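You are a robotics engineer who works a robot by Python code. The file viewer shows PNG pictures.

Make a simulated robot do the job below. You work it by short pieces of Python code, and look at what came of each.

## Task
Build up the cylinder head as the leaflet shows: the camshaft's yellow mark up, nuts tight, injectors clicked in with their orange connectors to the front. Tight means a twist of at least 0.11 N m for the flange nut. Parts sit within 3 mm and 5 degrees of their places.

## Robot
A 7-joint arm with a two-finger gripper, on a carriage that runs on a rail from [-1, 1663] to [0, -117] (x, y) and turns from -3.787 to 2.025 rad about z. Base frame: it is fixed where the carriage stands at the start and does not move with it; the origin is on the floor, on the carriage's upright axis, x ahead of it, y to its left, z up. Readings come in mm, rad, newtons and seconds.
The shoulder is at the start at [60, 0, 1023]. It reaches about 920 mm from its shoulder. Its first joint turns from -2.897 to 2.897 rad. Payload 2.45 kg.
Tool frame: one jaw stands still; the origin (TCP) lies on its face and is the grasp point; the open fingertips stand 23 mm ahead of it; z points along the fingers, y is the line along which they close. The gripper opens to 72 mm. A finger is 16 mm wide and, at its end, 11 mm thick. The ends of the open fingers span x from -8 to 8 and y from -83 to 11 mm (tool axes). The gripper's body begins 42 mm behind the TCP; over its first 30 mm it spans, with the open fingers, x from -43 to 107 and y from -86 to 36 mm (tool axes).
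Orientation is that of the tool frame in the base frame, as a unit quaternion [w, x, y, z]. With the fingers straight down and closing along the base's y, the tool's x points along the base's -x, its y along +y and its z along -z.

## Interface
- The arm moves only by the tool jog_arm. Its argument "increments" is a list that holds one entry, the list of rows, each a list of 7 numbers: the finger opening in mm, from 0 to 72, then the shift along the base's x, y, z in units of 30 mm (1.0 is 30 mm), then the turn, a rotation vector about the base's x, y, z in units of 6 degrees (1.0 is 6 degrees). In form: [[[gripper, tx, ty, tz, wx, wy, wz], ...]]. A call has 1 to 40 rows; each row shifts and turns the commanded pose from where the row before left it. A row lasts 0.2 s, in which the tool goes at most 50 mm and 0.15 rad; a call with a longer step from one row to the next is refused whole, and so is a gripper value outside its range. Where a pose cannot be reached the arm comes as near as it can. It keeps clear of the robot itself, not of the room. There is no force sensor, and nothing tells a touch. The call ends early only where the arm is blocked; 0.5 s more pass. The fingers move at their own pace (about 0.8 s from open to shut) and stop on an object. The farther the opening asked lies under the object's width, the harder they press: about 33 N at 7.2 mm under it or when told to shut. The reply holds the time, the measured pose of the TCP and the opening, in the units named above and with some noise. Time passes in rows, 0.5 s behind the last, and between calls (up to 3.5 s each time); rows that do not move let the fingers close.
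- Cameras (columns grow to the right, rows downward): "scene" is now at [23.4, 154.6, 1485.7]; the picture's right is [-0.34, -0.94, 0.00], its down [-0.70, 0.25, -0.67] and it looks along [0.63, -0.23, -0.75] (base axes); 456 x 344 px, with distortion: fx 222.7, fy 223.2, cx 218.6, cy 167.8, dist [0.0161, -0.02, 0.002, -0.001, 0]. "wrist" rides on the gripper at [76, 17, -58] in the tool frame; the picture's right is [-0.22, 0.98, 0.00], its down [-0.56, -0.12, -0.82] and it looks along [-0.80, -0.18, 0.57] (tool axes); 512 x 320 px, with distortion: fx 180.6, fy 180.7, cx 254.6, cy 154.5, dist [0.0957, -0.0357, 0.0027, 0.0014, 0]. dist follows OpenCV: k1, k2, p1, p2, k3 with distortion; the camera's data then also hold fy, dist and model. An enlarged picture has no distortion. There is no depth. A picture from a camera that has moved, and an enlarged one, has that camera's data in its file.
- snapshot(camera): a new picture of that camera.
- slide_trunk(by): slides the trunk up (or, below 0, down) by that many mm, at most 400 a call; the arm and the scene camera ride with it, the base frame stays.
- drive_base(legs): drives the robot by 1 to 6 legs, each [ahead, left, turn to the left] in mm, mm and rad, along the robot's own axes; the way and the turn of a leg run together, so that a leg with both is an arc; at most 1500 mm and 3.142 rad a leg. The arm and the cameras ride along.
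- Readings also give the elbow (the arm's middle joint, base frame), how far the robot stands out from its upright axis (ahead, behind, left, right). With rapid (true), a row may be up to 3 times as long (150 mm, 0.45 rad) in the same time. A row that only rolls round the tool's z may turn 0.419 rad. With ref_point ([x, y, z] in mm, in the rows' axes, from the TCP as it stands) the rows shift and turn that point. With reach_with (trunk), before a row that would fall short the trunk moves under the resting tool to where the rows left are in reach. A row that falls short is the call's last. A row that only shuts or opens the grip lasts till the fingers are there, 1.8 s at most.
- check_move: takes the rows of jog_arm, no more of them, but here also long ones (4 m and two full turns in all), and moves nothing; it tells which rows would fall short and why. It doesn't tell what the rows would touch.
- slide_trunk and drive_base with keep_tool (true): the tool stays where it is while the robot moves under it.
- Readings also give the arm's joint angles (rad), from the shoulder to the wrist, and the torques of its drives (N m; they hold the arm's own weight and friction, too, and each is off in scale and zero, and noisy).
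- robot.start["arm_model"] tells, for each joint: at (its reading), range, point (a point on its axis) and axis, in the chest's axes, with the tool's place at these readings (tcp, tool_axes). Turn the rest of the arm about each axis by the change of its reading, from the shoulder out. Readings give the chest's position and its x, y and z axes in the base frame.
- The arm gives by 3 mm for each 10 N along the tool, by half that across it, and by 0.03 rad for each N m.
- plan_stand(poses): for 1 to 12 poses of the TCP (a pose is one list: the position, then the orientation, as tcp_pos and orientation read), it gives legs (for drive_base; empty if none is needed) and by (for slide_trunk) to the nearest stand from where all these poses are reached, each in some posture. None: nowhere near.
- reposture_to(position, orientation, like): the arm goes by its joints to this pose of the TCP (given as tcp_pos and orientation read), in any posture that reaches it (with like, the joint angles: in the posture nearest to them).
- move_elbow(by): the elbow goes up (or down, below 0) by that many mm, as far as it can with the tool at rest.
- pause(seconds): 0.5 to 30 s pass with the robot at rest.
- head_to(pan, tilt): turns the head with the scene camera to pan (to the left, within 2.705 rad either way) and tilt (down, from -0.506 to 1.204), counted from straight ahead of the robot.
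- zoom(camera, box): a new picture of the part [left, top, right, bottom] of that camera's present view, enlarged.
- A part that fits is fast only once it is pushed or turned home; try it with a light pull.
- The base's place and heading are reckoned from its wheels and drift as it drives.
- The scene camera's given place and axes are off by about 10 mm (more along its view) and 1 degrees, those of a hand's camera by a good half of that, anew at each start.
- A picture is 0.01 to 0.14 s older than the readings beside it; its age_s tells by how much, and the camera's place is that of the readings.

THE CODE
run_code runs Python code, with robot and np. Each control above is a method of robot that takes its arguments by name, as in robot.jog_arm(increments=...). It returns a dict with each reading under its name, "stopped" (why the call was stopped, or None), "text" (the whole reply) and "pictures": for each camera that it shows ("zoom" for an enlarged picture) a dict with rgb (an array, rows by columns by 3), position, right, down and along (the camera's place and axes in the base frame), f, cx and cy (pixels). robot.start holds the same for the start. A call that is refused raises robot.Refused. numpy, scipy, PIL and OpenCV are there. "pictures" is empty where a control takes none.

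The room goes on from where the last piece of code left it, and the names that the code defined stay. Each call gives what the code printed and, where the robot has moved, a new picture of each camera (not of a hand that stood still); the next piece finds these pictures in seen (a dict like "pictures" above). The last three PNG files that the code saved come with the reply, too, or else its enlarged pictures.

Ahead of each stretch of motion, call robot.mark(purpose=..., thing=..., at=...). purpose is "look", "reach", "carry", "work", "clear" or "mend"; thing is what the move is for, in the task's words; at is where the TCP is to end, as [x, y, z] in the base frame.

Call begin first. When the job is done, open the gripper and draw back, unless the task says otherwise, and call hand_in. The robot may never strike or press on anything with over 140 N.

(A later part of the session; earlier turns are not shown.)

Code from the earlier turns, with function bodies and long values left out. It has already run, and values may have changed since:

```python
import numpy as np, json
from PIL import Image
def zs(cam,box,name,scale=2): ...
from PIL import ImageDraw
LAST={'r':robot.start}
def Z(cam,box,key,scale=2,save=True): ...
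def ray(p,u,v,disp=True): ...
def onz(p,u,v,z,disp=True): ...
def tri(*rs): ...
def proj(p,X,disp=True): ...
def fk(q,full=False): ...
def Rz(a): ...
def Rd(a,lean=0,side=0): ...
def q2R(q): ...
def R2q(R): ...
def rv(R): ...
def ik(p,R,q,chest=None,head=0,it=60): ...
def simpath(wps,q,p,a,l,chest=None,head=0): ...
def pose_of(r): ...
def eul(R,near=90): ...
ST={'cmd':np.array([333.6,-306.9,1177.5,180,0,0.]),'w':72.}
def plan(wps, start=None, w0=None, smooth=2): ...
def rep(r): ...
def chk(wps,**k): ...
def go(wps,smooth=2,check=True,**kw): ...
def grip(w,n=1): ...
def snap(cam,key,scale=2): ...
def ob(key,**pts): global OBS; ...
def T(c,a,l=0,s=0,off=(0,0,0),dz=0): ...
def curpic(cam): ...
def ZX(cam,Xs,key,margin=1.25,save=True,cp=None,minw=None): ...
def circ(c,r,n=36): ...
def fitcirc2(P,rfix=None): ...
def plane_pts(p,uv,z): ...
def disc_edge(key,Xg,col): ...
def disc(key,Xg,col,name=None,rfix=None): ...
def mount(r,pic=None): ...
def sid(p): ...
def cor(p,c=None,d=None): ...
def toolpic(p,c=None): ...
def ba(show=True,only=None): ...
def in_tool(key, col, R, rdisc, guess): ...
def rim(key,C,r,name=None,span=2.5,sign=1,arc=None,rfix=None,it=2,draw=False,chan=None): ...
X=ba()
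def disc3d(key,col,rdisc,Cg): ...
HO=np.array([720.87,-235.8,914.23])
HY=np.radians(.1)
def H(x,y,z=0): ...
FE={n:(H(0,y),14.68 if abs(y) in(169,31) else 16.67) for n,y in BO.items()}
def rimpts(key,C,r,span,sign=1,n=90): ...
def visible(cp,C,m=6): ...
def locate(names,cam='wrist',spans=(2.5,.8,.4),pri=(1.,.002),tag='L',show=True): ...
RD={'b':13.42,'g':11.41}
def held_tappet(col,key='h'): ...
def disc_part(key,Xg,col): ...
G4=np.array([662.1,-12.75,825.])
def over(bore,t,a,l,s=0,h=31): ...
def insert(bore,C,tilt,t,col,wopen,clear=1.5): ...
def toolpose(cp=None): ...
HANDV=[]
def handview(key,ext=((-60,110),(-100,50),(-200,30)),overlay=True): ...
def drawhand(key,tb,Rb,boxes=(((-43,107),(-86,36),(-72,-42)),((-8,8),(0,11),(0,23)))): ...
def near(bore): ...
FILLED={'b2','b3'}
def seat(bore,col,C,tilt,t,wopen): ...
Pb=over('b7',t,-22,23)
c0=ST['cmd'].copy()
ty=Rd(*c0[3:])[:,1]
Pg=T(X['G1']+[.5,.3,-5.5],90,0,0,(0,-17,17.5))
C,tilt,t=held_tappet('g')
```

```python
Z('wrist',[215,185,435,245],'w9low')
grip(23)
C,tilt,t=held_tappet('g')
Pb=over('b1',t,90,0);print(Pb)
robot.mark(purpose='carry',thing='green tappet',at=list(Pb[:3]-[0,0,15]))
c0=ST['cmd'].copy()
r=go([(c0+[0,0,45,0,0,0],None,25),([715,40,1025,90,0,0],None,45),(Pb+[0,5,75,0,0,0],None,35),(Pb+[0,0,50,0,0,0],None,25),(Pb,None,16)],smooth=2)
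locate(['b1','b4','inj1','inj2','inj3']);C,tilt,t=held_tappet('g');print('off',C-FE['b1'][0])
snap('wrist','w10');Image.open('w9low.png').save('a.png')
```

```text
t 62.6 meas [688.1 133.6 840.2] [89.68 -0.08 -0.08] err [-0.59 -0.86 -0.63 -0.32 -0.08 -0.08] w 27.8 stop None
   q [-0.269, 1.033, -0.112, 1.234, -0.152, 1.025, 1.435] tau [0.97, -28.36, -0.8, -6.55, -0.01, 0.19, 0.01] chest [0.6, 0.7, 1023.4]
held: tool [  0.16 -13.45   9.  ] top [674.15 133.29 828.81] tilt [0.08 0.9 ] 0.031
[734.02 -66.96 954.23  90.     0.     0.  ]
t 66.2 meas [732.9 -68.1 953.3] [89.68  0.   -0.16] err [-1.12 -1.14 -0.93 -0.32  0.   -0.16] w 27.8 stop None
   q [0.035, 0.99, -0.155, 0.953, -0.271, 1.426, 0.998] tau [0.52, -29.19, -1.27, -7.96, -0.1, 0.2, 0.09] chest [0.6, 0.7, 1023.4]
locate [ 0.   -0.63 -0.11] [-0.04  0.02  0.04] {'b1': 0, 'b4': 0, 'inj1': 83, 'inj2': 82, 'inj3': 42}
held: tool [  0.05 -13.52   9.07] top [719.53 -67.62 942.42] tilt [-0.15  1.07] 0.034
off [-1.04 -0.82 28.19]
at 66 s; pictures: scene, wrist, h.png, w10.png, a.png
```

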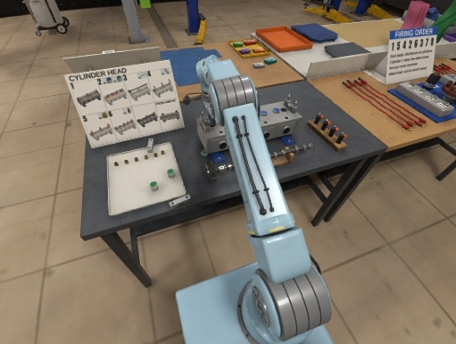

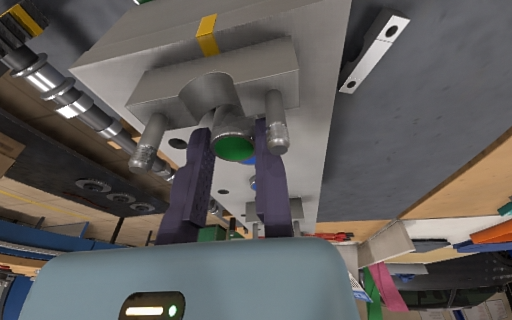

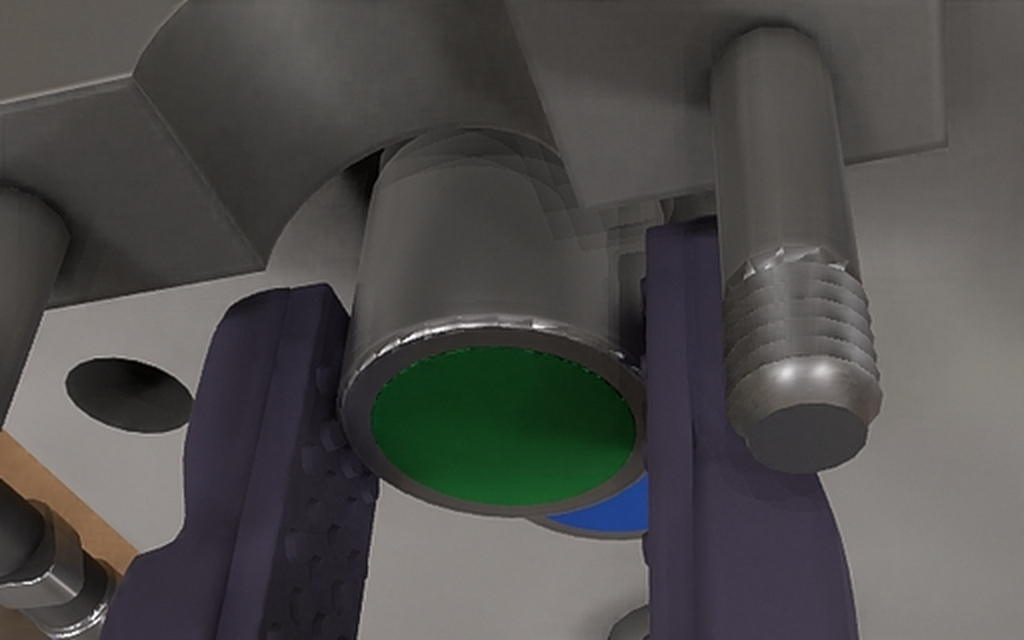

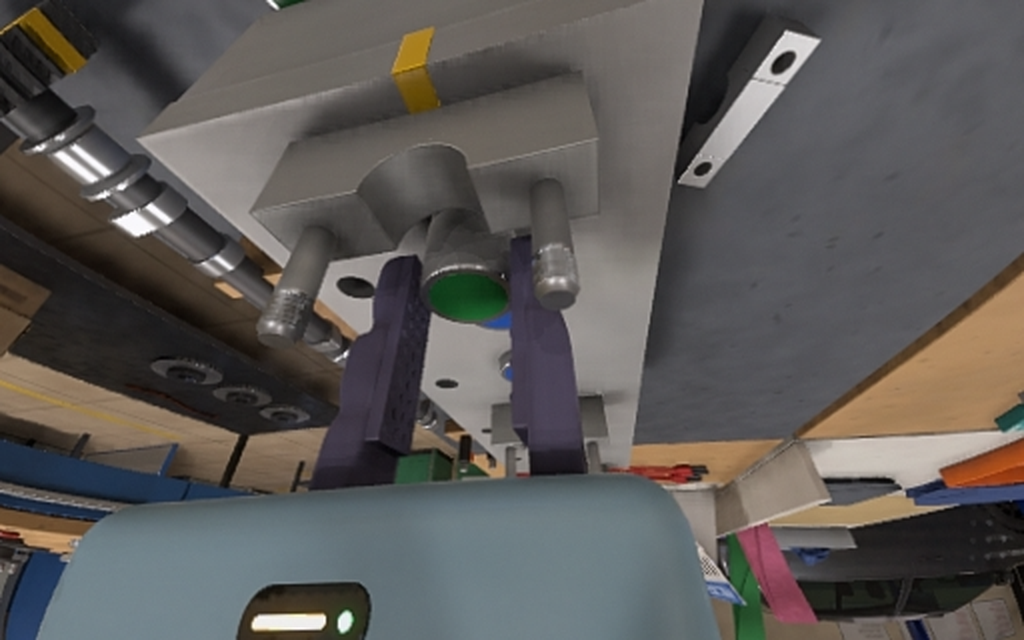

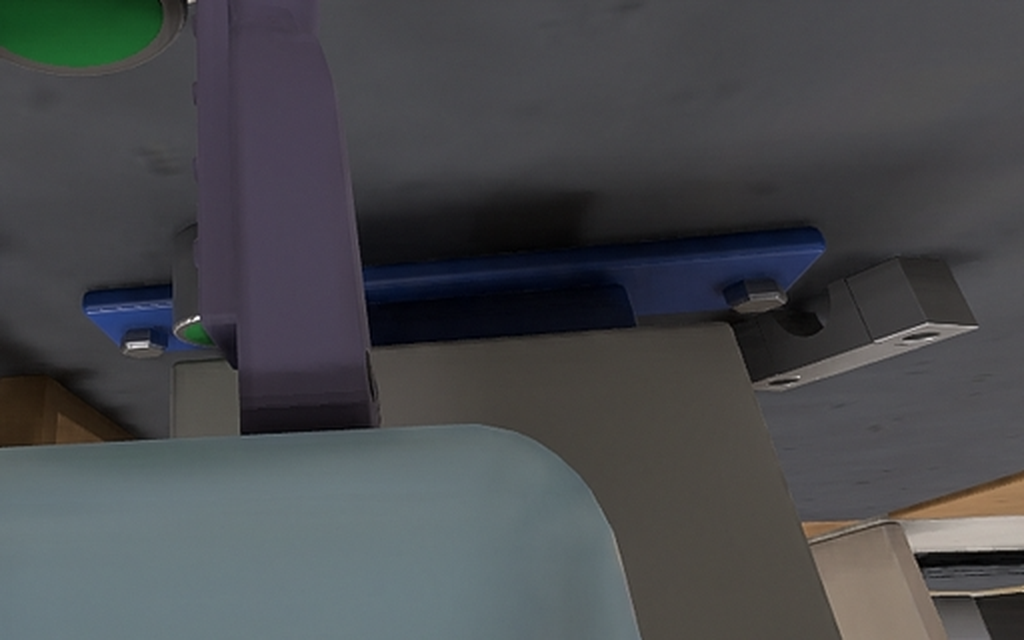

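```python
def toH(P): return Rz(-HY)@(np.array(P)-HO)
Z('wrist',[110,105,310,200],'w10st')
for k,uv in [('w3mid',(595,168)),('w3mid',(461,565)),('w3left',(809,491)),('w8ped',(712,551)),('h',(806,437))]:
    print(k,[toH(onz(cor(k),*uv,z))[:2] for z in (969.5,970,970.5)])
p=cor('h');print('top r',np.linalg.norm(onz(p,745,443,970)-onz(p,868,432,970))/2,'thread r',np.linalg.norm(onz(p,727,410,967.5)-onz(p,884,398,967.5))/2)
# pedestal corners
for k,uv in [('w8ped',(540,533)),('w8ped',(476,386)),('w8ped',(621,306)),('w8ped',(555,100)),('w8ped',(397,202)),('w3mid',(296,560)),('w3mid',(388,92)),('w3mid',(533,57)),('h',(948,147)),('h',(266,269)),('h',(582,209))]:
    print(k,[toH(onz(cor(k),*uv,z))[:2] for z in (940,941,942)])
```

```text
w3mid [array([26.78, -0.8 ]), array([26.88, -0.43]), array([26.97, -0.05])]
w3mid [array([-27.58,  -0.7 ]), array([-27.27,  -0.32]), array([-26.97,   0.05])]
w3left [array([ 26.98, 200.65]), array([ 27.08, 200.26]), array([ 27.17, 199.88])]
w8ped [array([ -27.92, -200.45]), array([ -27.47, -200.28]), array([ -27.03, -200.1 ])]
h [array([ 26.9 , 198.62]), array([ 26.94, 199.31]), array([ 26.98, 200.  ])]
top r 3.0935103860536675 thread r 4.062122147219845
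w8ped [array([ -38.95, -191.5 ]), array([ -38.22, -191.35]), array([ -37.49, -191.2 ])]
w8ped [array([ -13.29, -191.5 ]), array([ -12.83, -191.35]), array([ -12.37, -191.2 ])]
w8ped [array([ -13.  , -209.34]), array([ -12.54, -209.  ]), array([ -12.08, -208.67])]
w8ped [array([  12.12, -209.29]), array([  12.31, -208.96]), array([  12.51, -208.62])]
w8ped [array([  12.25, -191.61]), array([  12.44, -191.46]), array([  12.63, -191.31])]
w3mid [array([-38.62,   7.63]), array([-38.06,   8.19]), array([-37.5 ,   8.76])]
w3mid [array([37.62,  8.63]), array([37.71,  9.19]), array([37.8 ,  9.75])]
w3mid [array([37.62, -9.98]), array([37.71, -9.3 ]), array([37.8 , -8.62])]
h [array([ 38.16, 189.48]), array([ 38.03, 190.39]), array([ 37.91, 191.29])]
h [array([-13.21, 189.56]), array([-12.56, 190.46]), array([-11.92, 191.37])]
h [array([ 12.  , 189.85]), array([ 12.27, 190.75]), array([ 12.54, 191.65])]
at 66 s; pictures: w10st.png
```

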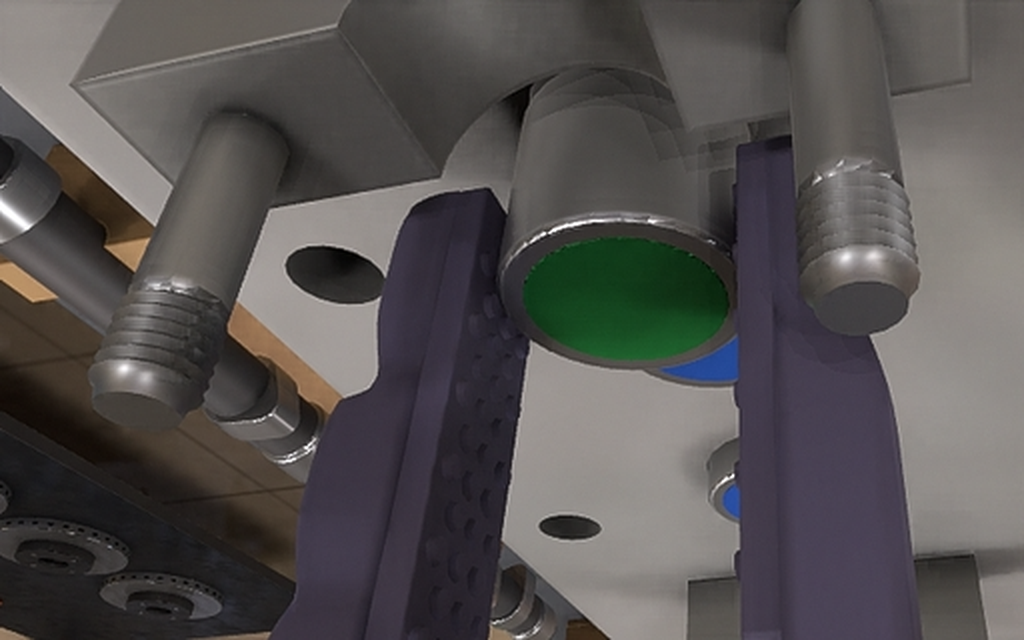

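```python
STUD={f's{a}{b}':H(x,y,56.2) for a,y in zip('LMR',(200,0,-200)) for b,x in zip('fb',(-27,27))}
def insert(bore,C,tilt,t,col,wopen,clear=1.5):
    c0=ST['cmd'].copy();R=Rd(*c0[3:])
    off=C-FE[bore][0];d=-(off[:2]-np.radians(tilt)*14)
    wd=33 if col=='b' else 29
    low=min((R@(np.array([x,y,23.])-t))[2] for x in(-8,8) for y in(11,0,-wd-11))
    dz=-(off[2]+low-clear)
    go([(c0+[*d,-.3,0,0,0],None,2),(c0+[*d,-3,0,0,0],None,3),(c0+[*d,dz,0,0,0],None,4)],smooth=1)
    print('lowered',d,dz)
def near(bore): 
    y=FE[bore][0][1];return [n for n in FE if abs(FE[n][0][1]-y)<(130 if n[0]=='b' else 230) and n not in FILLED and n!=bore]
seat('b1','g',C,tilt,t,38)
c0=ST['cmd'].copy();ty=Rd(*c0[3:])[:,1]
Pg=T(X['G2']+[.5,.3,-5.5],90,0,0,(0,-17,19.5));print(Pg)
robot.mark(purpose='reach',thing='green tappet',at=list(Pg[:3]))
r=go([(c0+[*(ty[:2]*1.5),10,0,0,0],38,12),(c0+[1,0,75,0,0,0],38,30),([680,50,1005,90,0,0],44,45),(Pg+[0,0,45,0,0,0],44,42),(Pg,44,14)],smooth=2)
C,tilt,t=held_tappet('g')
assert abs(t[0])<4 and -20<t[1]<-13.5
handview('hv5')
grip(23)
C,tilt,t=held_tappet('g')
Pb=over('b4',t,90,0,h=32);print(Pb)
robot.mark(purpose='carry',thing='green tappet',at=list(Pb[:3]-[0,0,15]))
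c0=ST['cmd'].copy()
r=go([(c0+[0,0,45,0,0,0],None,25),([670,40,1025,90,0,0],None,45),(Pb+[-5,25,75,0,0,0],None,45),(Pb+[0,0,50,0,0,0],None,25),(Pb,None,16)],smooth=2)
locate(near('b4')+['b4']);C,tilt,t=held_tappet('g');print('off',C-FE['b4'][0])
Image.open('hv5.png').save('a.png')
```

```text
t 67.5 meas [734.6 -65.7 940.7] [89.68 -0.08 -0.08] err [-0.43  0.18 -0.78 -0.32 -0.08 -0.08] w 27.8 stop None
   q [0.033, 1.005, -0.154, 0.958, -0.26, 1.4, 1.009] tau [-0.26, -28.11, -0.45, -8.37, 0.2, 0.35, 0.0] chest [0.6, 0.6, 1023.4]
lowered [1.   1.08] -12.757742208040222
locate [ 0.15 -0.39  0.07] [-0.06 -0.02  0.08] {'inj1': 90, 'inj2': 79, 'inj3': 35}
held: tool [ -0.36 -13.67   9.33] top [721.11 -66.49 930.13] tilt [-0.09  0.88] 0.034
off [ 0.53  0.31 15.9 ]
t 68.1 meas [735.4 -65.  940. ] [89.76 -0.16 -0.16] err [ 0.37  0.88 -1.48 -0.24 -0.16 -0.16] w 37.4 stop None
   q [0.031, 1.005, -0.154, 0.958, -0.26, 1.4, 1.009] tau [1.16, -28.39, -0.83, -8.1, 0.02, 0.14, 0.03] chest [0.6, 0.7, 1023.4]
locate [0.02 0.41 0.58] [ 0.11 -0.06  0.12] {'inj1': 35, 'inj2': 77, 'inj3': 44}
held: tool [ -2.13 -14.86  17.5 ] top [720.45 -66.83 922.27] tilt [0.19 0.26] 0.037
seated at [-0.13 -0.03  8.04]
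[618.59 143.36 842.75  90.     0.     0.  ]
t 71.7 meas [618.  142.7 842.8] [89.68 -0.08 -0.08] err [-0.59 -0.66  0.05 -0.32 -0.08 -0.08] w 43.5 stop None
   q [-0.326, 0.892, -0.119, 1.56, -0.072, 0.808, 1.51] tau [1.15, -24.69, -1.04, -6.55, 0.0, 0.31, -0.08] chest [0.6, 0.7, 1022.9]
held: tool [ -0.01 -16.87  11.95] top [601.91 142.95 829.91] tilt [0.09 0.54] 0.028
t 72.9 meas [618.  142.8 842.9] [89.68 -0.08 -0.08] err [-0.59 -0.56  0.15 -0.32 -0.08 -0.08] w 27.6 stop None
   q [-0.326, 0.892, -0.119, 1.56, -0.072, 0.808, 1.51] tau [0.97, -25.32, -1.06, -6.16, -0.04, 0.16, 0.08] chest [0.6, 0.7, 1022.9]
held: tool [  0.16 -13.57  11.91] top [605.01 142.84 829.72] tilt [0.03 0.75] 0.031
[ 734.39 -204.96  958.14   90.      0.      0.  ]
t 77.1 meas [ 734.7 -204.   958.7] [89.84 -0.16 -0.16] err [ 0.31  0.96  0.56 -0.16 -0.16 -0.16] w 27.6 stop None
   q [0.25, 1.103, -0.15, 0.693, -0.346, 1.614, 0.747] tau [1.2, -30.22, -0.75, -8.33, -0.16, 0.31, -0.01] chest [0.6, 0.7, 1023.3]
locate [-0.62 -0.64 -0.55] [-0.08  0.13  0.15] {'b5': 13, 'inj2': 90, 'inj3': 1, 'inj4': 87, 'b4': 30}
held: tool [  0.36 -13.46  11.77] top [ 720.01 -205.41  944.19] tilt [0.13 0.97] 0.028
off [-0.81 -0.61 29.96]
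at 77 s; pictures: scene, wrist, hv5.png, h.png, a.png
```

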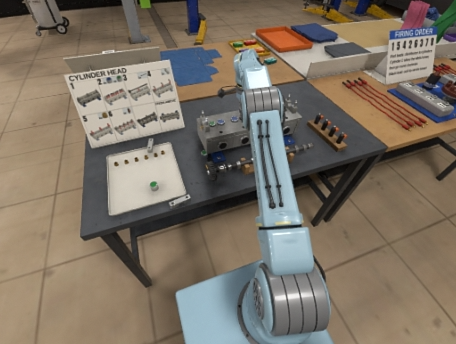

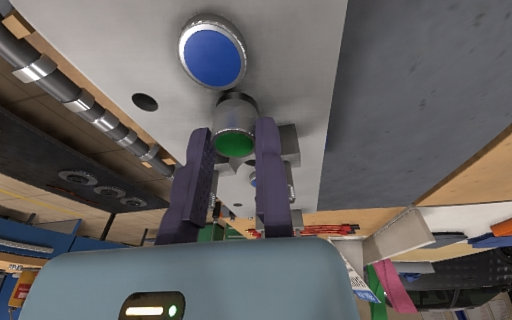

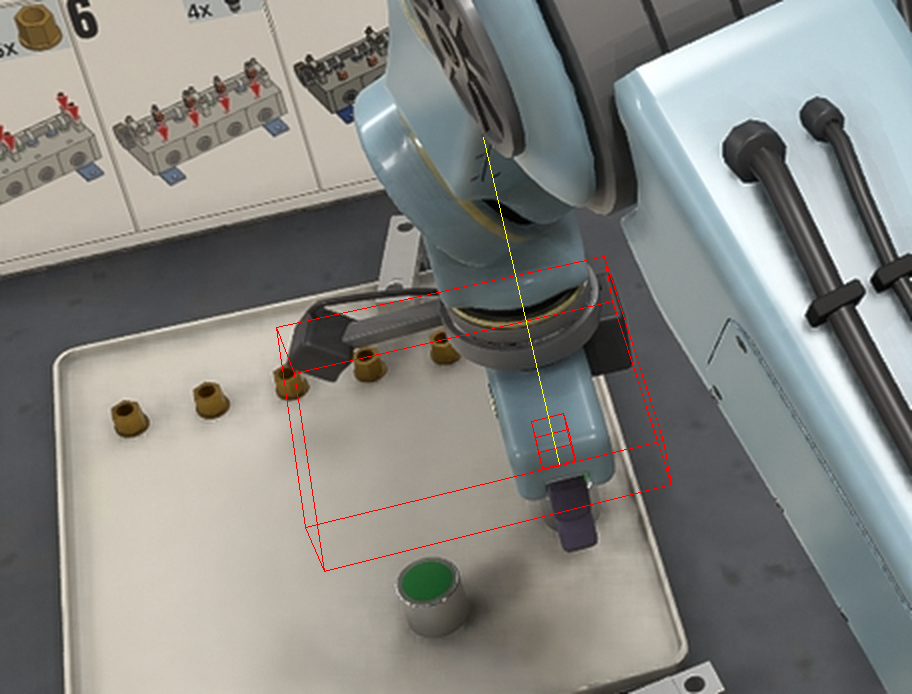

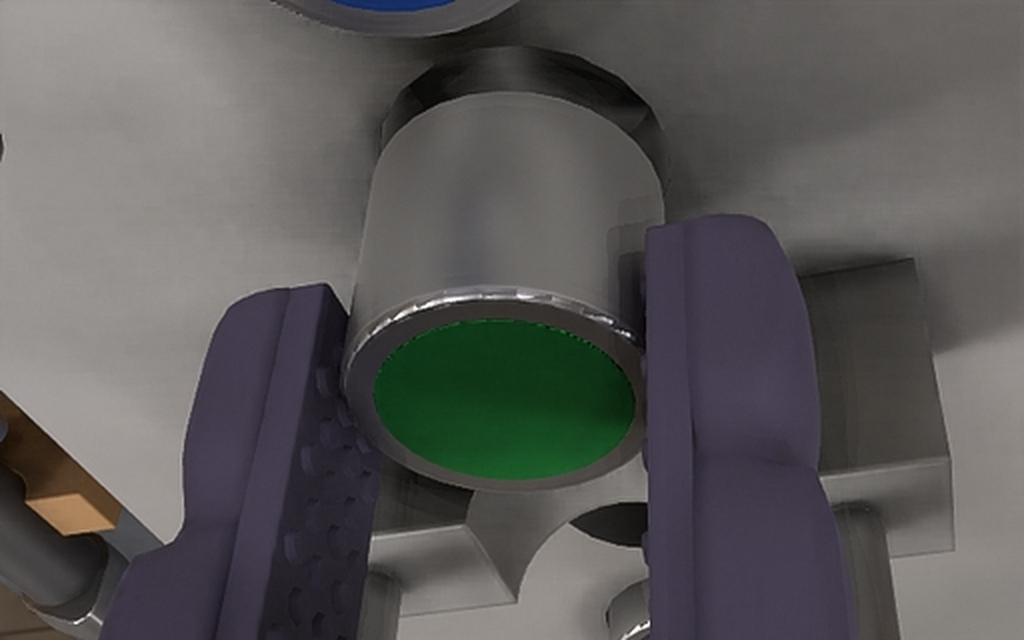

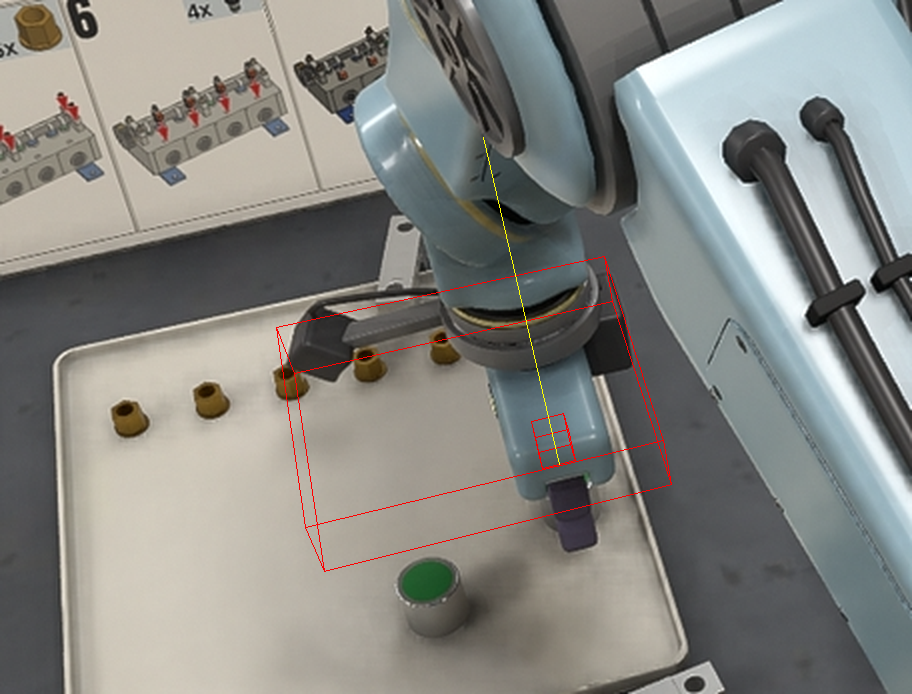

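```python
seat('b4','g',C,tilt,t,38)
def hand_pt(key,uv,axis,val):
    _,tb,Rb=[h for h in HANDV if h[0]==key][0]
    o,d=ray(cor(key),*uv);o=Rb.T@(o-tb);d=Rb.T@d
    return o+d*(val-o[axis])/d[axis]
def hand_tri(*ku):
    rs=[]
    for key,uv in ku:
        _,tb,Rb=[h for h in HANDV if h[0]==key][0];o,d=ray(cor(key),*uv);rs.append((Rb.T@(o-tb),Rb.T@d))
    return tri(*rs)
for uv in [(290,360),(340,380),(352,345),(318,303)]: print('cam',[hand_pt('hv5',uv,1,y) for y in (0,10,20)])
for uv in [(592,375),(632,367),(624,315)]: print('box',[hand_pt('hv5',uv,1,y) for y in (-20,-10,0)])
print('box low corner',hand_tri(('hv5',(632,367)),('hv3',(568,527)),('hv2',(690,448))),hand_tri(('hv3',(632,500)),('hv2',(725,405)),('hv1',(688,425))))
print('ring',hand_pt('hv5',(440,315),1,0),hand_pt('hv5',(600,290),1,0))
print('body',hand_pt('hv5',(519,490),1,-84),hand_pt('hv5',(614,475),1,-84))
# gear: hub bolt face centre, mark ends
hub=tri(ray(cor('w1gear'),256,210),ray(cor('w7gear'),535,398));print('hub',hub)
print('mark inner',tri(ray(cor('w1gear'),340,248),ray(cor('w7gear'),695,342)),'outer',tri(ray(cor('w1gear'),455,255),ray(cor('w7gear'),861,243)))
```

```text
t 78.8 meas [ 734.3 -204.2  940.2] [89.84 -0.16 -0.16] err [-0.93 -0.09 -0.71 -0.16 -0.16 -0.16] w 27.6 stop None
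   q [0.248, 1.117, -0.145, 0.717, -0.326, 1.564, 0.766] tau [0.91, -29.91, -0.96, -8.58, -0.03, 0.18, 0.01] chest [0.6, 0.7, 1023.3]
lowered [0.84 0.85] -17.231190552824522
locate [ 0.42  0.51 -0.55] [0.05 0.18 0.07] {'b5': 11, 'inj2': 90, 'inj3': 0, 'inj4': 68}
held: tool [  0.29 -13.47  11.83] top [ 720.81 -204.9   926.53] tilt [0.1  0.94] 0.03
off [-0.01 -0.1  12.3 ]
t 79.3 meas [ 734.3 -204.1  940. ] [89.84 -0.16 -0.16] err [-0.93  0.01 -0.91 -0.16 -0.16 -0.16] w 37.6 stop None
   q [0.248, 1.117, -0.145, 0.716, -0.326, 1.564, 0.766] tau [1.25, -29.48, -0.84, -8.18, -0.16, 0.24, 0.01] chest [0.6, 0.7, 1023.3]
locate [ 0.5   0.57 -0.51] [0.05 0.17 0.05] {'b5': 9, 'inj2': 90, 'inj3': 1, 'inj4': 66}
held: tool [ -0.01 -14.19  16.58] top [ 720.38 -204.71  921.93] tilt [-0.07  0.72] 0.025
seated at [-0.44  0.09  7.7 ]
cam [array([101.6 ,   0.  , -84.46]), array([103.03,  10.  , -75.1 ]), array([104.45,  20.  , -65.74])]
cam [array([ 84.66,   0.  , -66.07]), array([ 85.8 ,  10.  , -56.41]), array([ 86.94,  20.  , -46.75])]
cam [array([ 74.95,   0.  , -85.16]), array([ 75.93,  10.  , -75.81]), array([ 76.91,  20.  , -66.47])]
cam [array([  82.61,    0.  , -113.13]), array([  83.72,   10.  , -104.24]), array([ 84.83,  20.  , -95.36])]
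box [array([-22.89, -20.  , -53.31]), array([-23.55, -10.  , -43.1 ]), array([-24.21,   0.  , -32.89])]
box [array([-41.38, -20.  , -52.47]), array([-42.36, -10.  , -42.24]), array([-43.34,   0.  , -32.02])]
box [array([-41.85, -20.  , -85.83]), array([-42.83, -10.  , -76.17]), array([-43.82,   0.  , -66.52])]
box low corner (array([-42.33, -14.43, -46.76]), [0.4, 0.97, 0.89]) (array([-38.22,  18.61, -27.53]), [0.92, 0.95, 1.83])
ring [ 35.45   0.   -91.25] [-35.13   0.   -85.07]
body [ 20.89 -84.   -60.66] [-19.52 -84.   -55.37]
hub (array([538.7 ,  13.03, 844.61]), [0.28, 0.28])
mark inner (array([555.01,   6.39, 844.85]), [0.15, 0.15]) outer (array([577.08,   6.32, 845.22]), [0.11, 0.11])
at 79 s; pictures: scene, wrist, h.png
```

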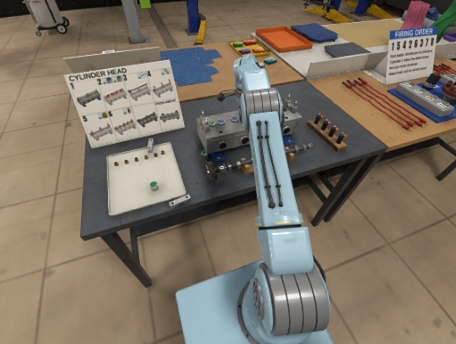

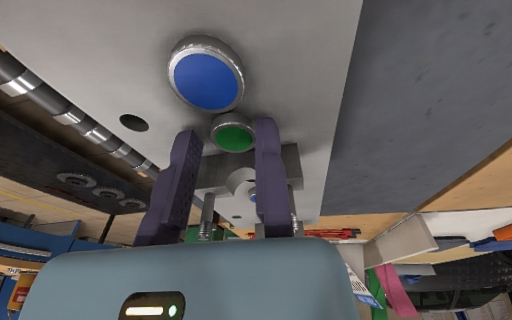

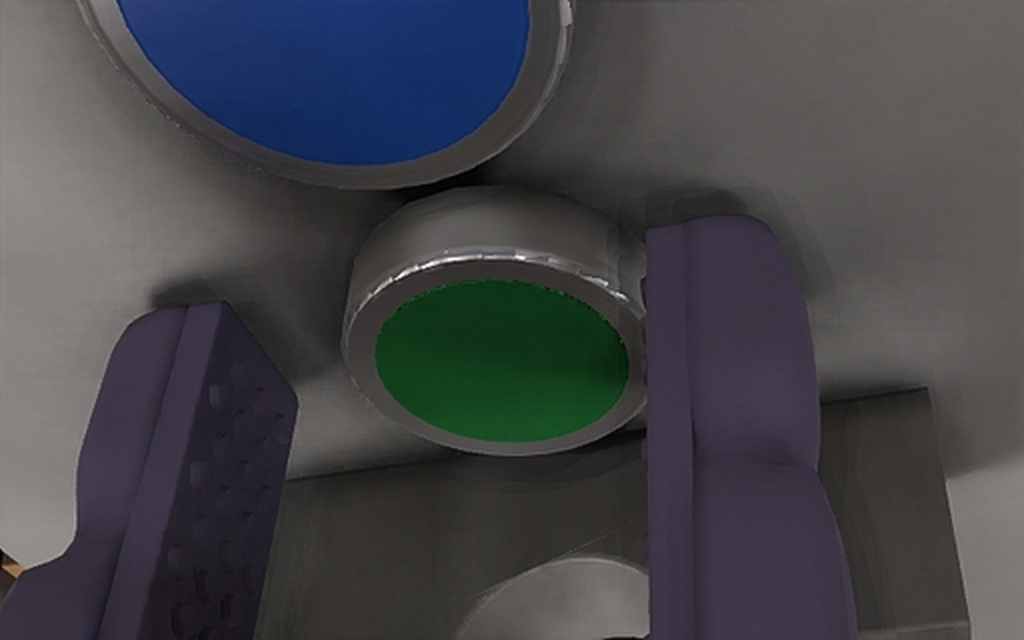

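```python
c0=ST['cmd'].copy();ty=Rd(*c0[3:])[:,1]
Pg=T([662.1,-10.5,814.5],90,-33,0,(0,-17.5,23));print(Pg);az=Rd(90,-33)[:,2]
robot.mark(purpose='reach',thing='green tappet',at=list(Pg[:3]))
r=go([(c0+[*(ty[:2]*1.5),10,0,0,0],38,12),(c0+[0,0,75,0,0,0],38,30),([700,45,1015,90,-15,0],44,45),(Pg+[0,55,90,0,0,0],44,40),(Pg+[*(-az*40),0,0,0],44,25)],smooth=2)
cp=curpic('wrist');ZX('wrist',circ(G4,30),'w11',cp=cp)
print(disc_part('w11',G4,'g'),G4);print(toolpose(cp)[0])
handview('hv6')
```

```text
[679.6    2.03 833.79  90.   -33.     0.  ]
t 83.1 meas [680.1  24.7 865.5] [ 89.88 -32.77  -0.12] err [ 0.5   0.89 -1.84 -0.12  0.23 -0.12] w 43.6 stop None
   q [-0.405, 1.049, -0.398, 1.288, -0.576, 1.133, 1.611] tau [1.07, -27.5, -3.33, -6.49, -0.55, 0.26, -0.15] chest [-0.3, -1.3, 1023.1]
[661.53 -16.45 825.  ] [662.1  -12.75 825.  ]
[680.19  23.81 866.37]
at 83 s; pictures: scene, wrist, w11.png, hv6.png
```

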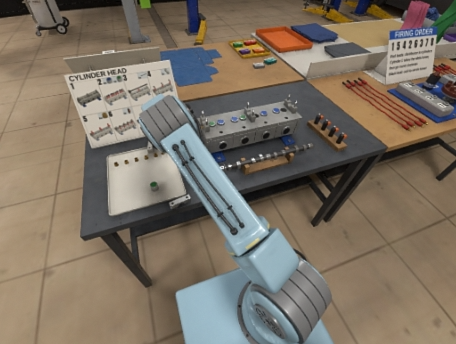

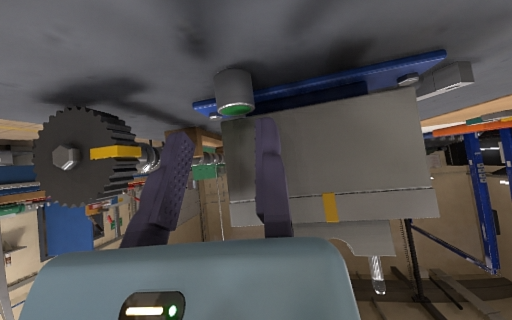

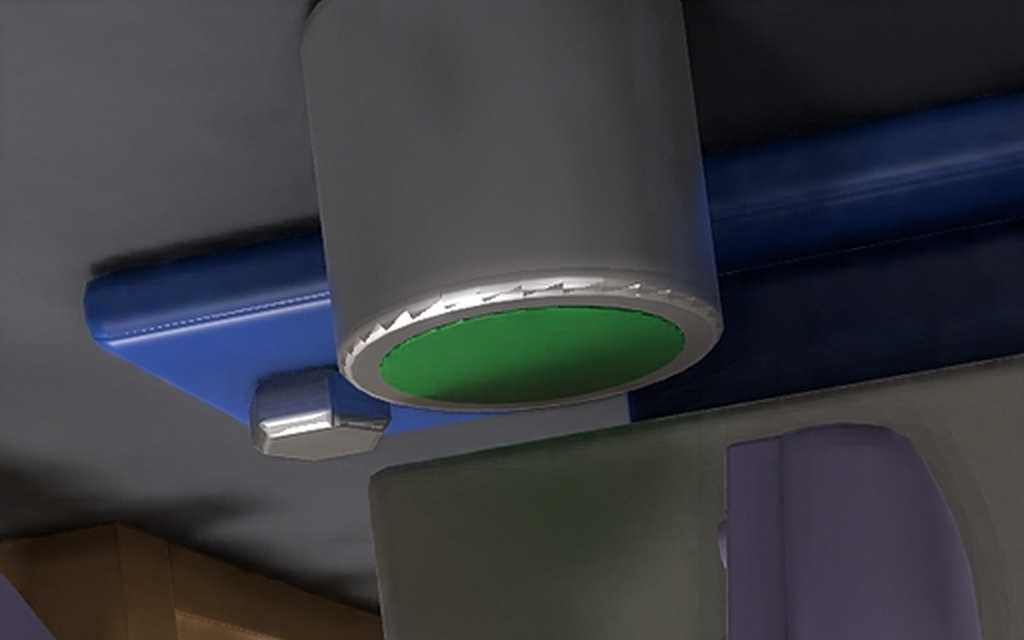

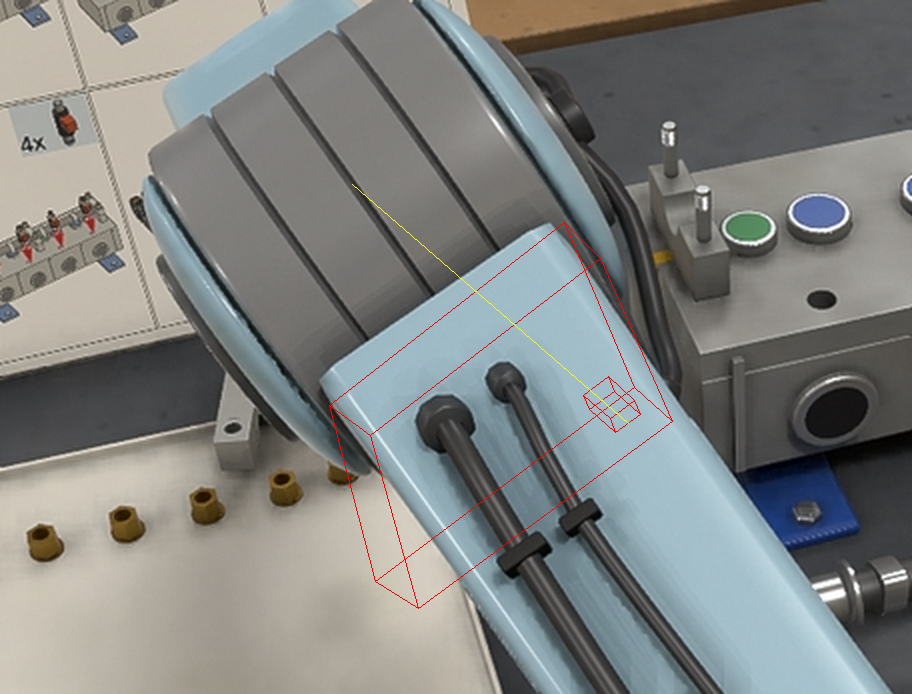

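```python
Z('wrist',[15,95,185,215],'w11gear')
C,tilt,t=held_tappet('g') if False else (None,None,None)
tt,Cc,_=in_tool('w11','g',None,RD['g'],Rd(90,-33).T@(G4-toolpose()[0]));print(tt,Cc)
r=go([(Pg+[*(-az*12),0,0,0],44,15),(Pg+[0,0,.5,0,0,0],44,6)],smooth=1)
Z('wrist',[180,85,290,180],'h');tt,Cc,_=in_tool('h','g',None,RD['g'],(-7,-17,15));print(tt,Cc)
```

```text
[ -9.64 -17.85  54.18] [662.29 -13.57 826.  ]
t 84.3 meas [679.3   0.8 833.3] [ 89.85 -32.69  -0.21] err [-0.3  -1.23 -0.99 -0.15  0.31 -0.21] w 43.6 stop None
   q [-0.374, 1.094, -0.396, 1.309, -0.555, 1.044, 1.642] tau [0.67, -26.91, -3.37, -6.24, -0.47, 0.06, -0.04] chest [-0.3, -1.3, 1023.1]
[-14.45 -20.05  19.23] [659.24 -21.32 824.54]
at 84 s; pictures: scene, wrist, w11gear.png, h.png
```

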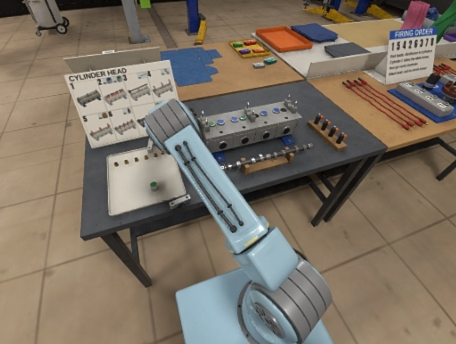

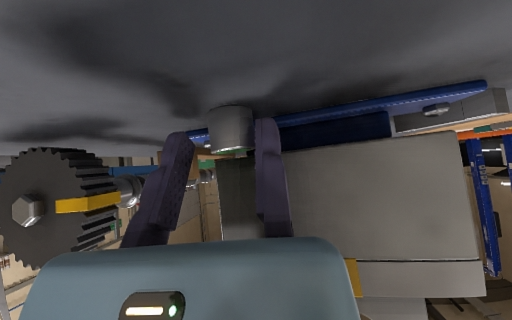

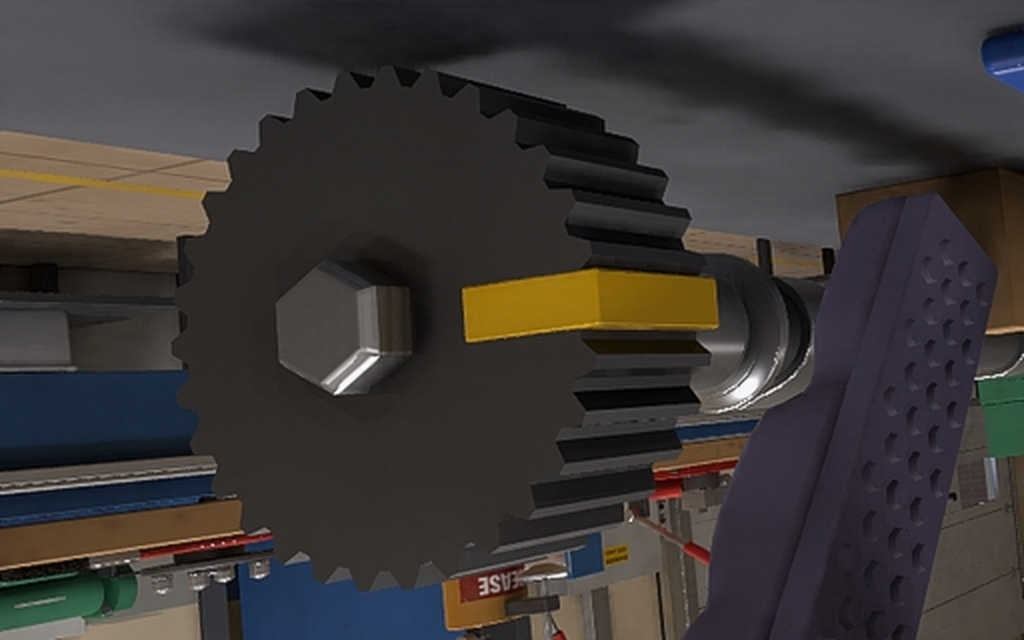

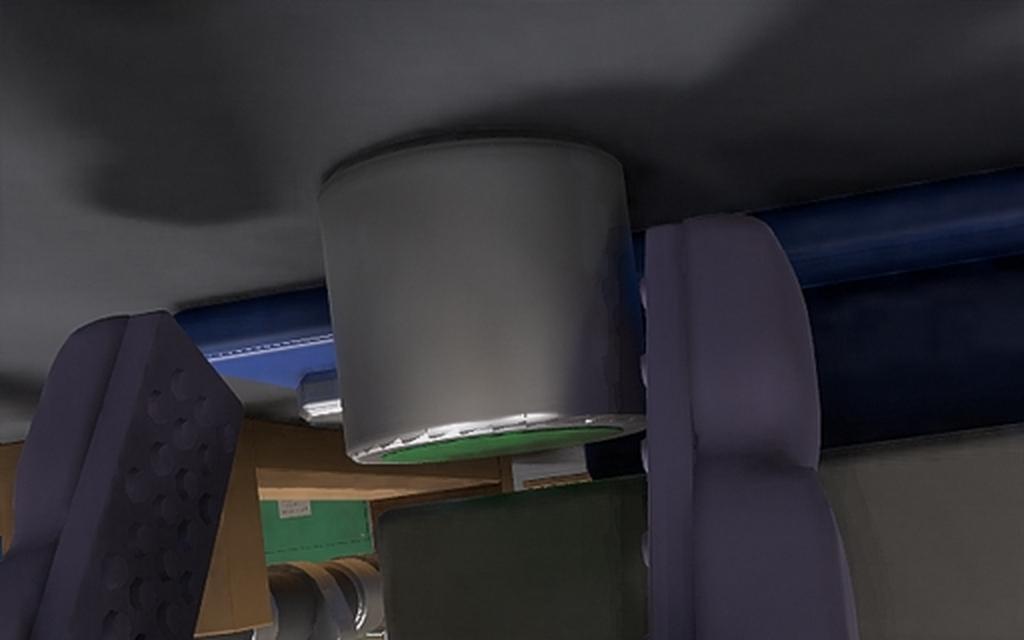

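```python
r=grip(24)
assert 26.5<r['width']<29.5
robot.mark(purpose='carry',thing='green tappet',at=[676,47,834])
c0=ST['cmd'].copy()
r=go([(c0+[0,6,1.2,0,0,0],None,6),(c0+[0,39,1.2,0,0,0],None,16),(c0+[0,45,0.3,0,0,0],None,6)],smooth=1)
grip(42)
Cg=np.array([665.3,32.3,825])
Pg=T(Cg-[0,0,5.5],100,-14,0,(0,-16.5,19));print(Pg)
robot.mark(purpose='reach',thing='green tappet',at=list(Pg[:3]))
c0=ST['cmd'].copy()
r=go([(c0+[2,0,1,0,0,0],42,4),(Pg,42,8)],smooth=1)
C,tilt,t=held_tappet('g')
```

```text
t 84.8 meas [679.1   1.  833.4] [ 89.85 -32.69  -0.21] err [-0.5  -1.03 -0.89 -0.15  0.31 -0.21] w 28.2 stop None
   q [-0.374, 1.094, -0.396, 1.309, -0.555, 1.045, 1.644] tau [0.93, -27.73, -2.99, -5.63, -0.61, 0.12, -0.02] chest [-0.4, -1.3, 1023.1]
t 86.5 meas [679.6  47.  833.5] [ 89.85 -32.69  -0.21] err [ 0.   -0.03 -1.09 -0.15  0.31 -0.21] w 27.7 stop None
   q [-0.435, 1.112, -0.396, 1.258, -0.552, 1.119, 1.656] tau [1.11, -27.03, -3.59, -6.37, -0.56, 0.17, -0.07] chest [-0.3, -1.3, 1023.1]
t 87.3 meas [679.5  47.1 833.5] [ 89.99 -33.28   0.25] err [-0.1   0.07 -1.09 -0.01 -0.28  0.25] w 41.8 stop None
   q [-0.438, 1.117, -0.4, 1.255, -0.557, 1.127, 1.655] tau [1.39, -27.32, -3.49, -6.31, -0.52, 0.17, -0.06] chest [-0.4, -1.3, 1023.1]
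[680.75  39.69 837.94 100.   -14.     0.  ]
t 88.6 meas [680.5  39.8 838.5] [100.14 -13.79  -0.  ] err [-0.25  0.11  0.56  0.14  0.21 -0.  ] w 41.8 stop None
   q [-0.204, 0.995, -0.126, 1.358, -0.435, 0.923, 1.422] tau [0.83, -27.2, -1.34, -6.77, -0.19, 0.08, -0.03] chest [0.7, 0.4, 1023.8]
held: tool [ -2.74 -16.46  12.78] top [665.54  31.37 825.41] tilt [0.15 0.2 ] 0.036
at 89 s; pictures: scene, wrist, h.png
```

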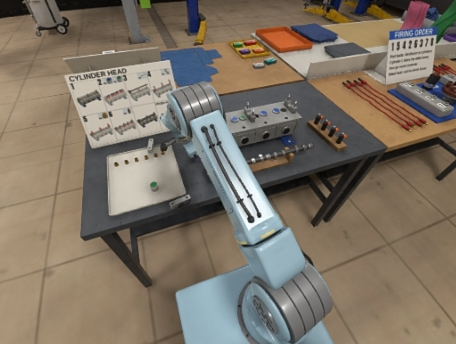

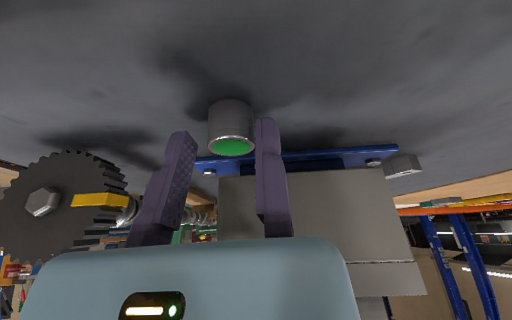

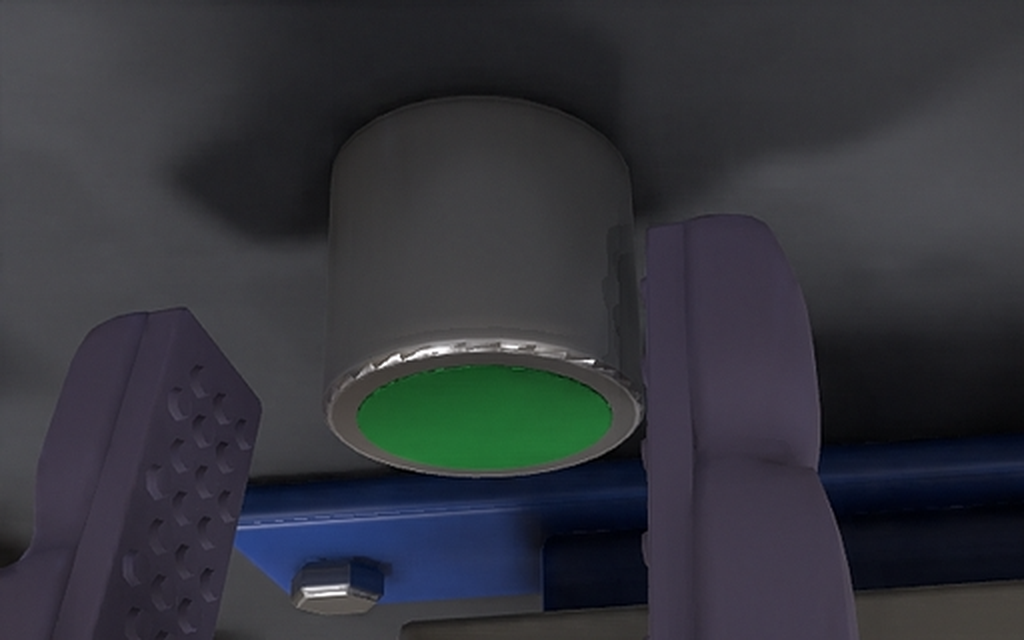

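```python
grip(23)
C,tilt,t=held_tappet('g');tG=t.copy()
Pb=over('b8',t,105,-14,h=32);print(Pb)
robot.mark(purpose='carry',thing='green tappet',at=list(Pb[:3]-[0,0,15]))
c0=ST['cmd'].copy()
Z('scene',[190,85,320,185],'sPre',save=False)
r=go([(c0+[0,15,45,0,0,0],None,25),([685,45,1030,100,-14,0],None,45),([715,-150,1040,103,-14,0],None,48),(Pb+[0,115,72,0,0,0],None,40)],smooth=3)
rb=r
r=robot.drive_base(legs=[[0,-116,0]]);print(r['text'])
```

```text
t 89.7 meas [679.8  40.5 837. ] [100.16 -13.77   0.16] err [-0.95  0.81 -0.94  0.16  0.23  0.16] w 27.9 stop None
   q [-0.204, 0.997, -0.126, 1.36, -0.433, 0.92, 1.422] tau [0.98, -26.93, -0.91, -6.51, -0.33, 0.19, -0.09] chest [0.8, 0.2, 1023.8]
held: tool [ -3.28 -13.83  11.72] top [667.67  31.29 824.66] tilt [0.08 0.21] 0.054
[ 732.96 -395.4   956.81  105.    -14.      0.  ]
t 93.8 meas [ 734.2 -281.9 1028.2] [104.9  -14.08   0.04] err [ 1.24 -1.5  -0.61 -0.1  -0.08  0.04] w 27.9 stop None
   q [0.305, 1.098, -0.175, 0.51, -0.548, 1.672, 0.436] tau [0.62, -30.15, -0.92, -7.55, -0.29, -0.2, -0.02] chest [0.8, 0.2, 1023.8]
t: 95.3
tcp_pos: [734.2, -392.8, 1027.2]
orientation: [0.097, 0.605, 0.787, -0.075]
width: 27.9
joint angles: [0.305, 1.098, -0.175, 0.51, -0.546, 1.672, 0.436]
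joint torques: [1.45, -30.19, -0.97, -8.07, -0.44, -0.16, 0.04]
elbow: [418.9, -234.0, 1179.1]
trunk travel left (down, up): [-507.0, 83.0]
robot x, y, heading: [-0.6, -106.9, 0.004]
stands out: [785.0, 228.0, 1987.0, 314.0]
chest position: [-0.4, -114.4, 1023.8]
chest axes: [[1.0, 0.0009, 0.0], [-0.0009, 1.0, -0.0001], [0.0, 0.0001, 1.0]]
head pan, tilt: [-0.346, 0.843]
at 95 s; pictures: scene, wrist, h.png
```

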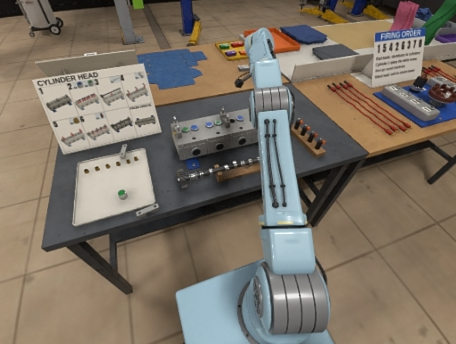

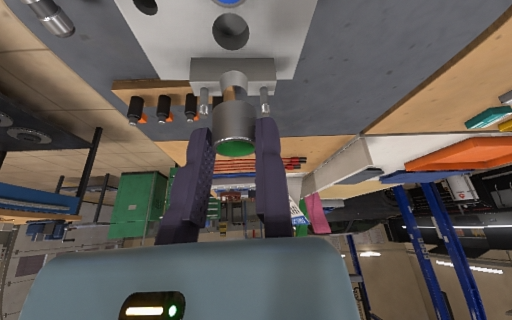

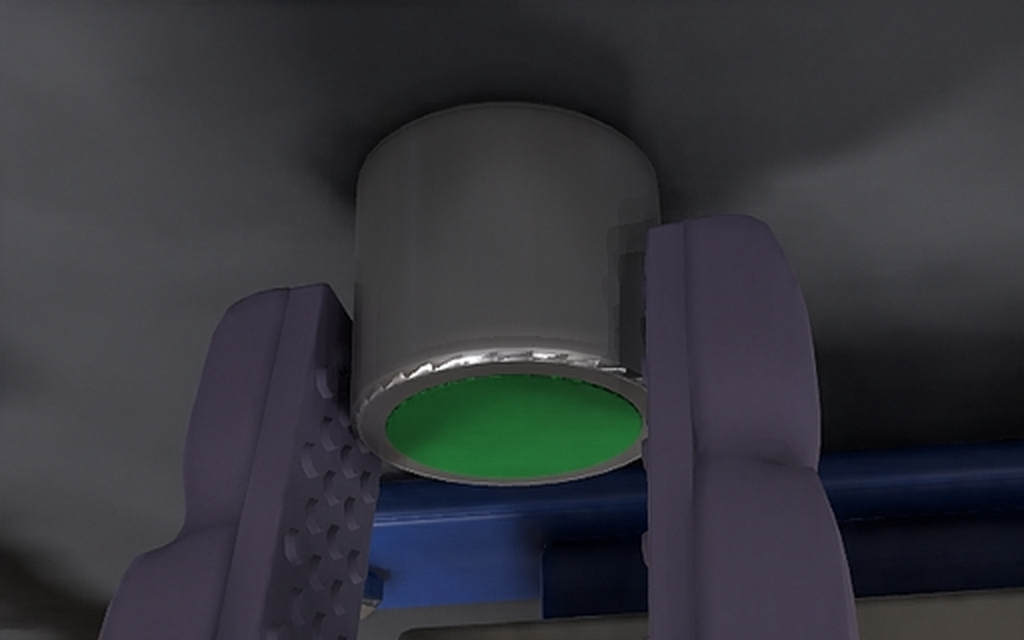

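```python
LAST['r']=r
cp=curpic('wrist');print(toolpose(cp)[0],eul(toolpose(cp)[1]))
def overlay(key,Ps,lines=(),name=None,col='red'):
    p=cor(key);s=p['scale'];I=Image.fromarray(p['rgb']).resize((p['rgb'].shape[1]*s,p['rgb'].shape[0]*s),Image.LANCZOS);d=ImageDraw.Draw(I)
    if len(Ps):
        for u in proj(p,np.array(Ps).reshape(-1,3)): d.ellipse([u[0]-1,u[1]-1,u[0]+1,u[1]+1],fill=col)
    for L in lines:
        u=proj(p,L);d.line([tuple(x) for x in u],fill=col)
    I.save((name or key)+'.png')
Z('wrist',[110,0,310,125],'w12',save=False)
overlay('w12',np.r_[circ(*FE['b8']),circ(*FE['inj4']),circ(STUD['sRf'],3.1),circ(STUD['sRb'],3.1)])
for n in ('b8','inj4'): print(n,rim('w12',*FE[n],span=5)[0]-FE[n][0])
Z('scene',[160,85,290,185],'sPost',save=False)
for k in ('sPre','sPost'):
    print(k,[ (n,(rim(k,*FE[n],span=5)[0]-FE[n][0])[:2]) for n in ('inj1','inj2','inj3') if not(k=='sPre' and n=='zz')])
```

```text
[ 733.97 -392.2  1026.85] [104.91 -13.82   0.12]
b8 [-0.76  1.05  0.  ]
inj4 [-0.79  0.97  0.  ]
sPre [('inj1', array([0.65, 1.63])), ('inj2', array([ 0.35, -0.12])), ('inj3', array([ 0.13, -0.24]))]
sPost [('inj1', array([-0.22,  0.18])), ('inj2', array([ 0.02, -0.02])), ('inj3', array([-0.11, -0.4 ]))]
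at 95 s; pictures: w12.png
```

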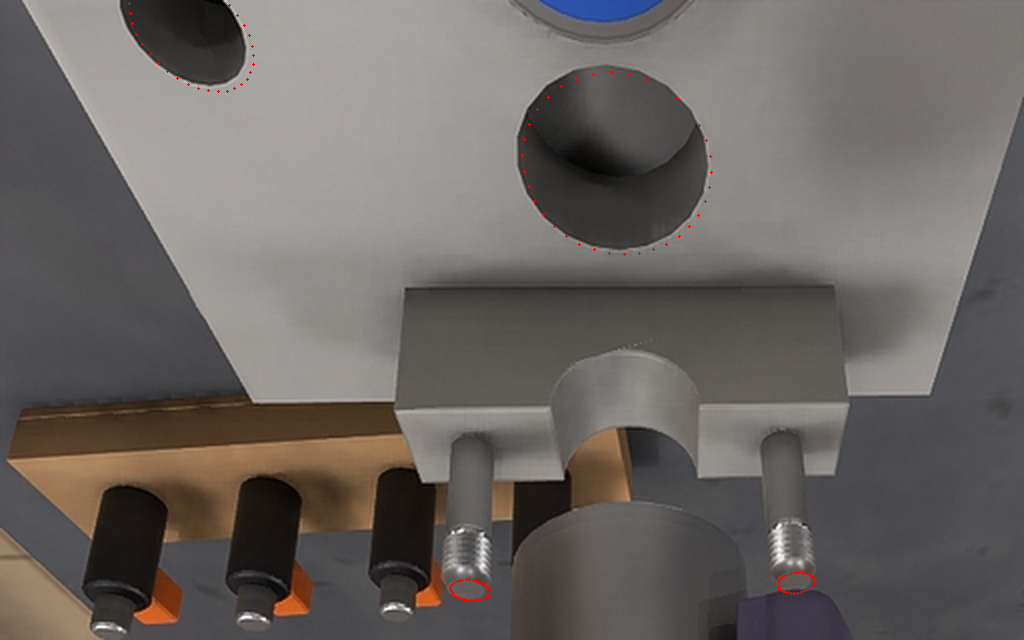

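```python
Z('wrist',[105,75,215,140],'w12inj',save=False)
locate(['b8','inj4'])
tb,Rb=toolpose();print(tb,eul(Rb))
ST['cmd']=np.r_[tb+[0,0,1.3],105,-14,0]
C,tilt,t=held_tappet('g')
Pb=over('b8',t,105,-14,h=32)
r=go([(Pb+[0,0,45,0,0,0],None,20),(Pb,None,16)])
locate(['b8','inj4','inj3','b5']);C,tilt,t=held_tappet('g');print('off',C-FE['b8'][0])
Z('wrist',[110,60,330,200],'w13',save=False)
overlay('w13',np.r_[circ(*FE['b8']),circ(*FE['inj4']),circ(STUD['sRf'],3.1),circ(STUD['sRb'],3.1),circ(C,11.4),circ(C-[0,0,26],14.3),[H(x,y,z) for x in(-38,38) for y in(-191,-209) for z in(0,27)]])
```

```text
locate [ 0.57 -1.   -0.22] [-0.04  0.03  0.04] {'b8': 89}
[ 734.6  -393.22 1026.7 ] [104.91 -13.87   0.09]
held: tool [ -1.71 -13.28  10.5 ] top [ 722.78 -403.29 1015.8 ] tilt [0.1 0.9] 0.037
t 96.7 meas [ 731.5 -396.8  955. ] [104.9  -14.08   0.04] err [-1.4   0.5  -1.01 -0.1  -0.08  0.04] w 27.9 stop None
   q [0.304, 1.105, -0.148, 0.716, -0.471, 1.401, 0.572] tau [0.71, -30.91, -1.37, -8.53, -0.32, -0.12, -0.02] chest [-0.3, -114.8, 1023.8]
locate [ 0.39  0.56 -0.29] [ 0.03  0.05 -0.01] {'b8': 38, 'inj4': 90}
held: tool [ -1.58 -13.24  10.4 ] top [ 720.77 -407.19  943.92] tilt [0.06 0.97] 0.038
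off [-0.4  -2.39 29.69]
at 97 s; pictures: scene, wrist, h.png, w13.png
```

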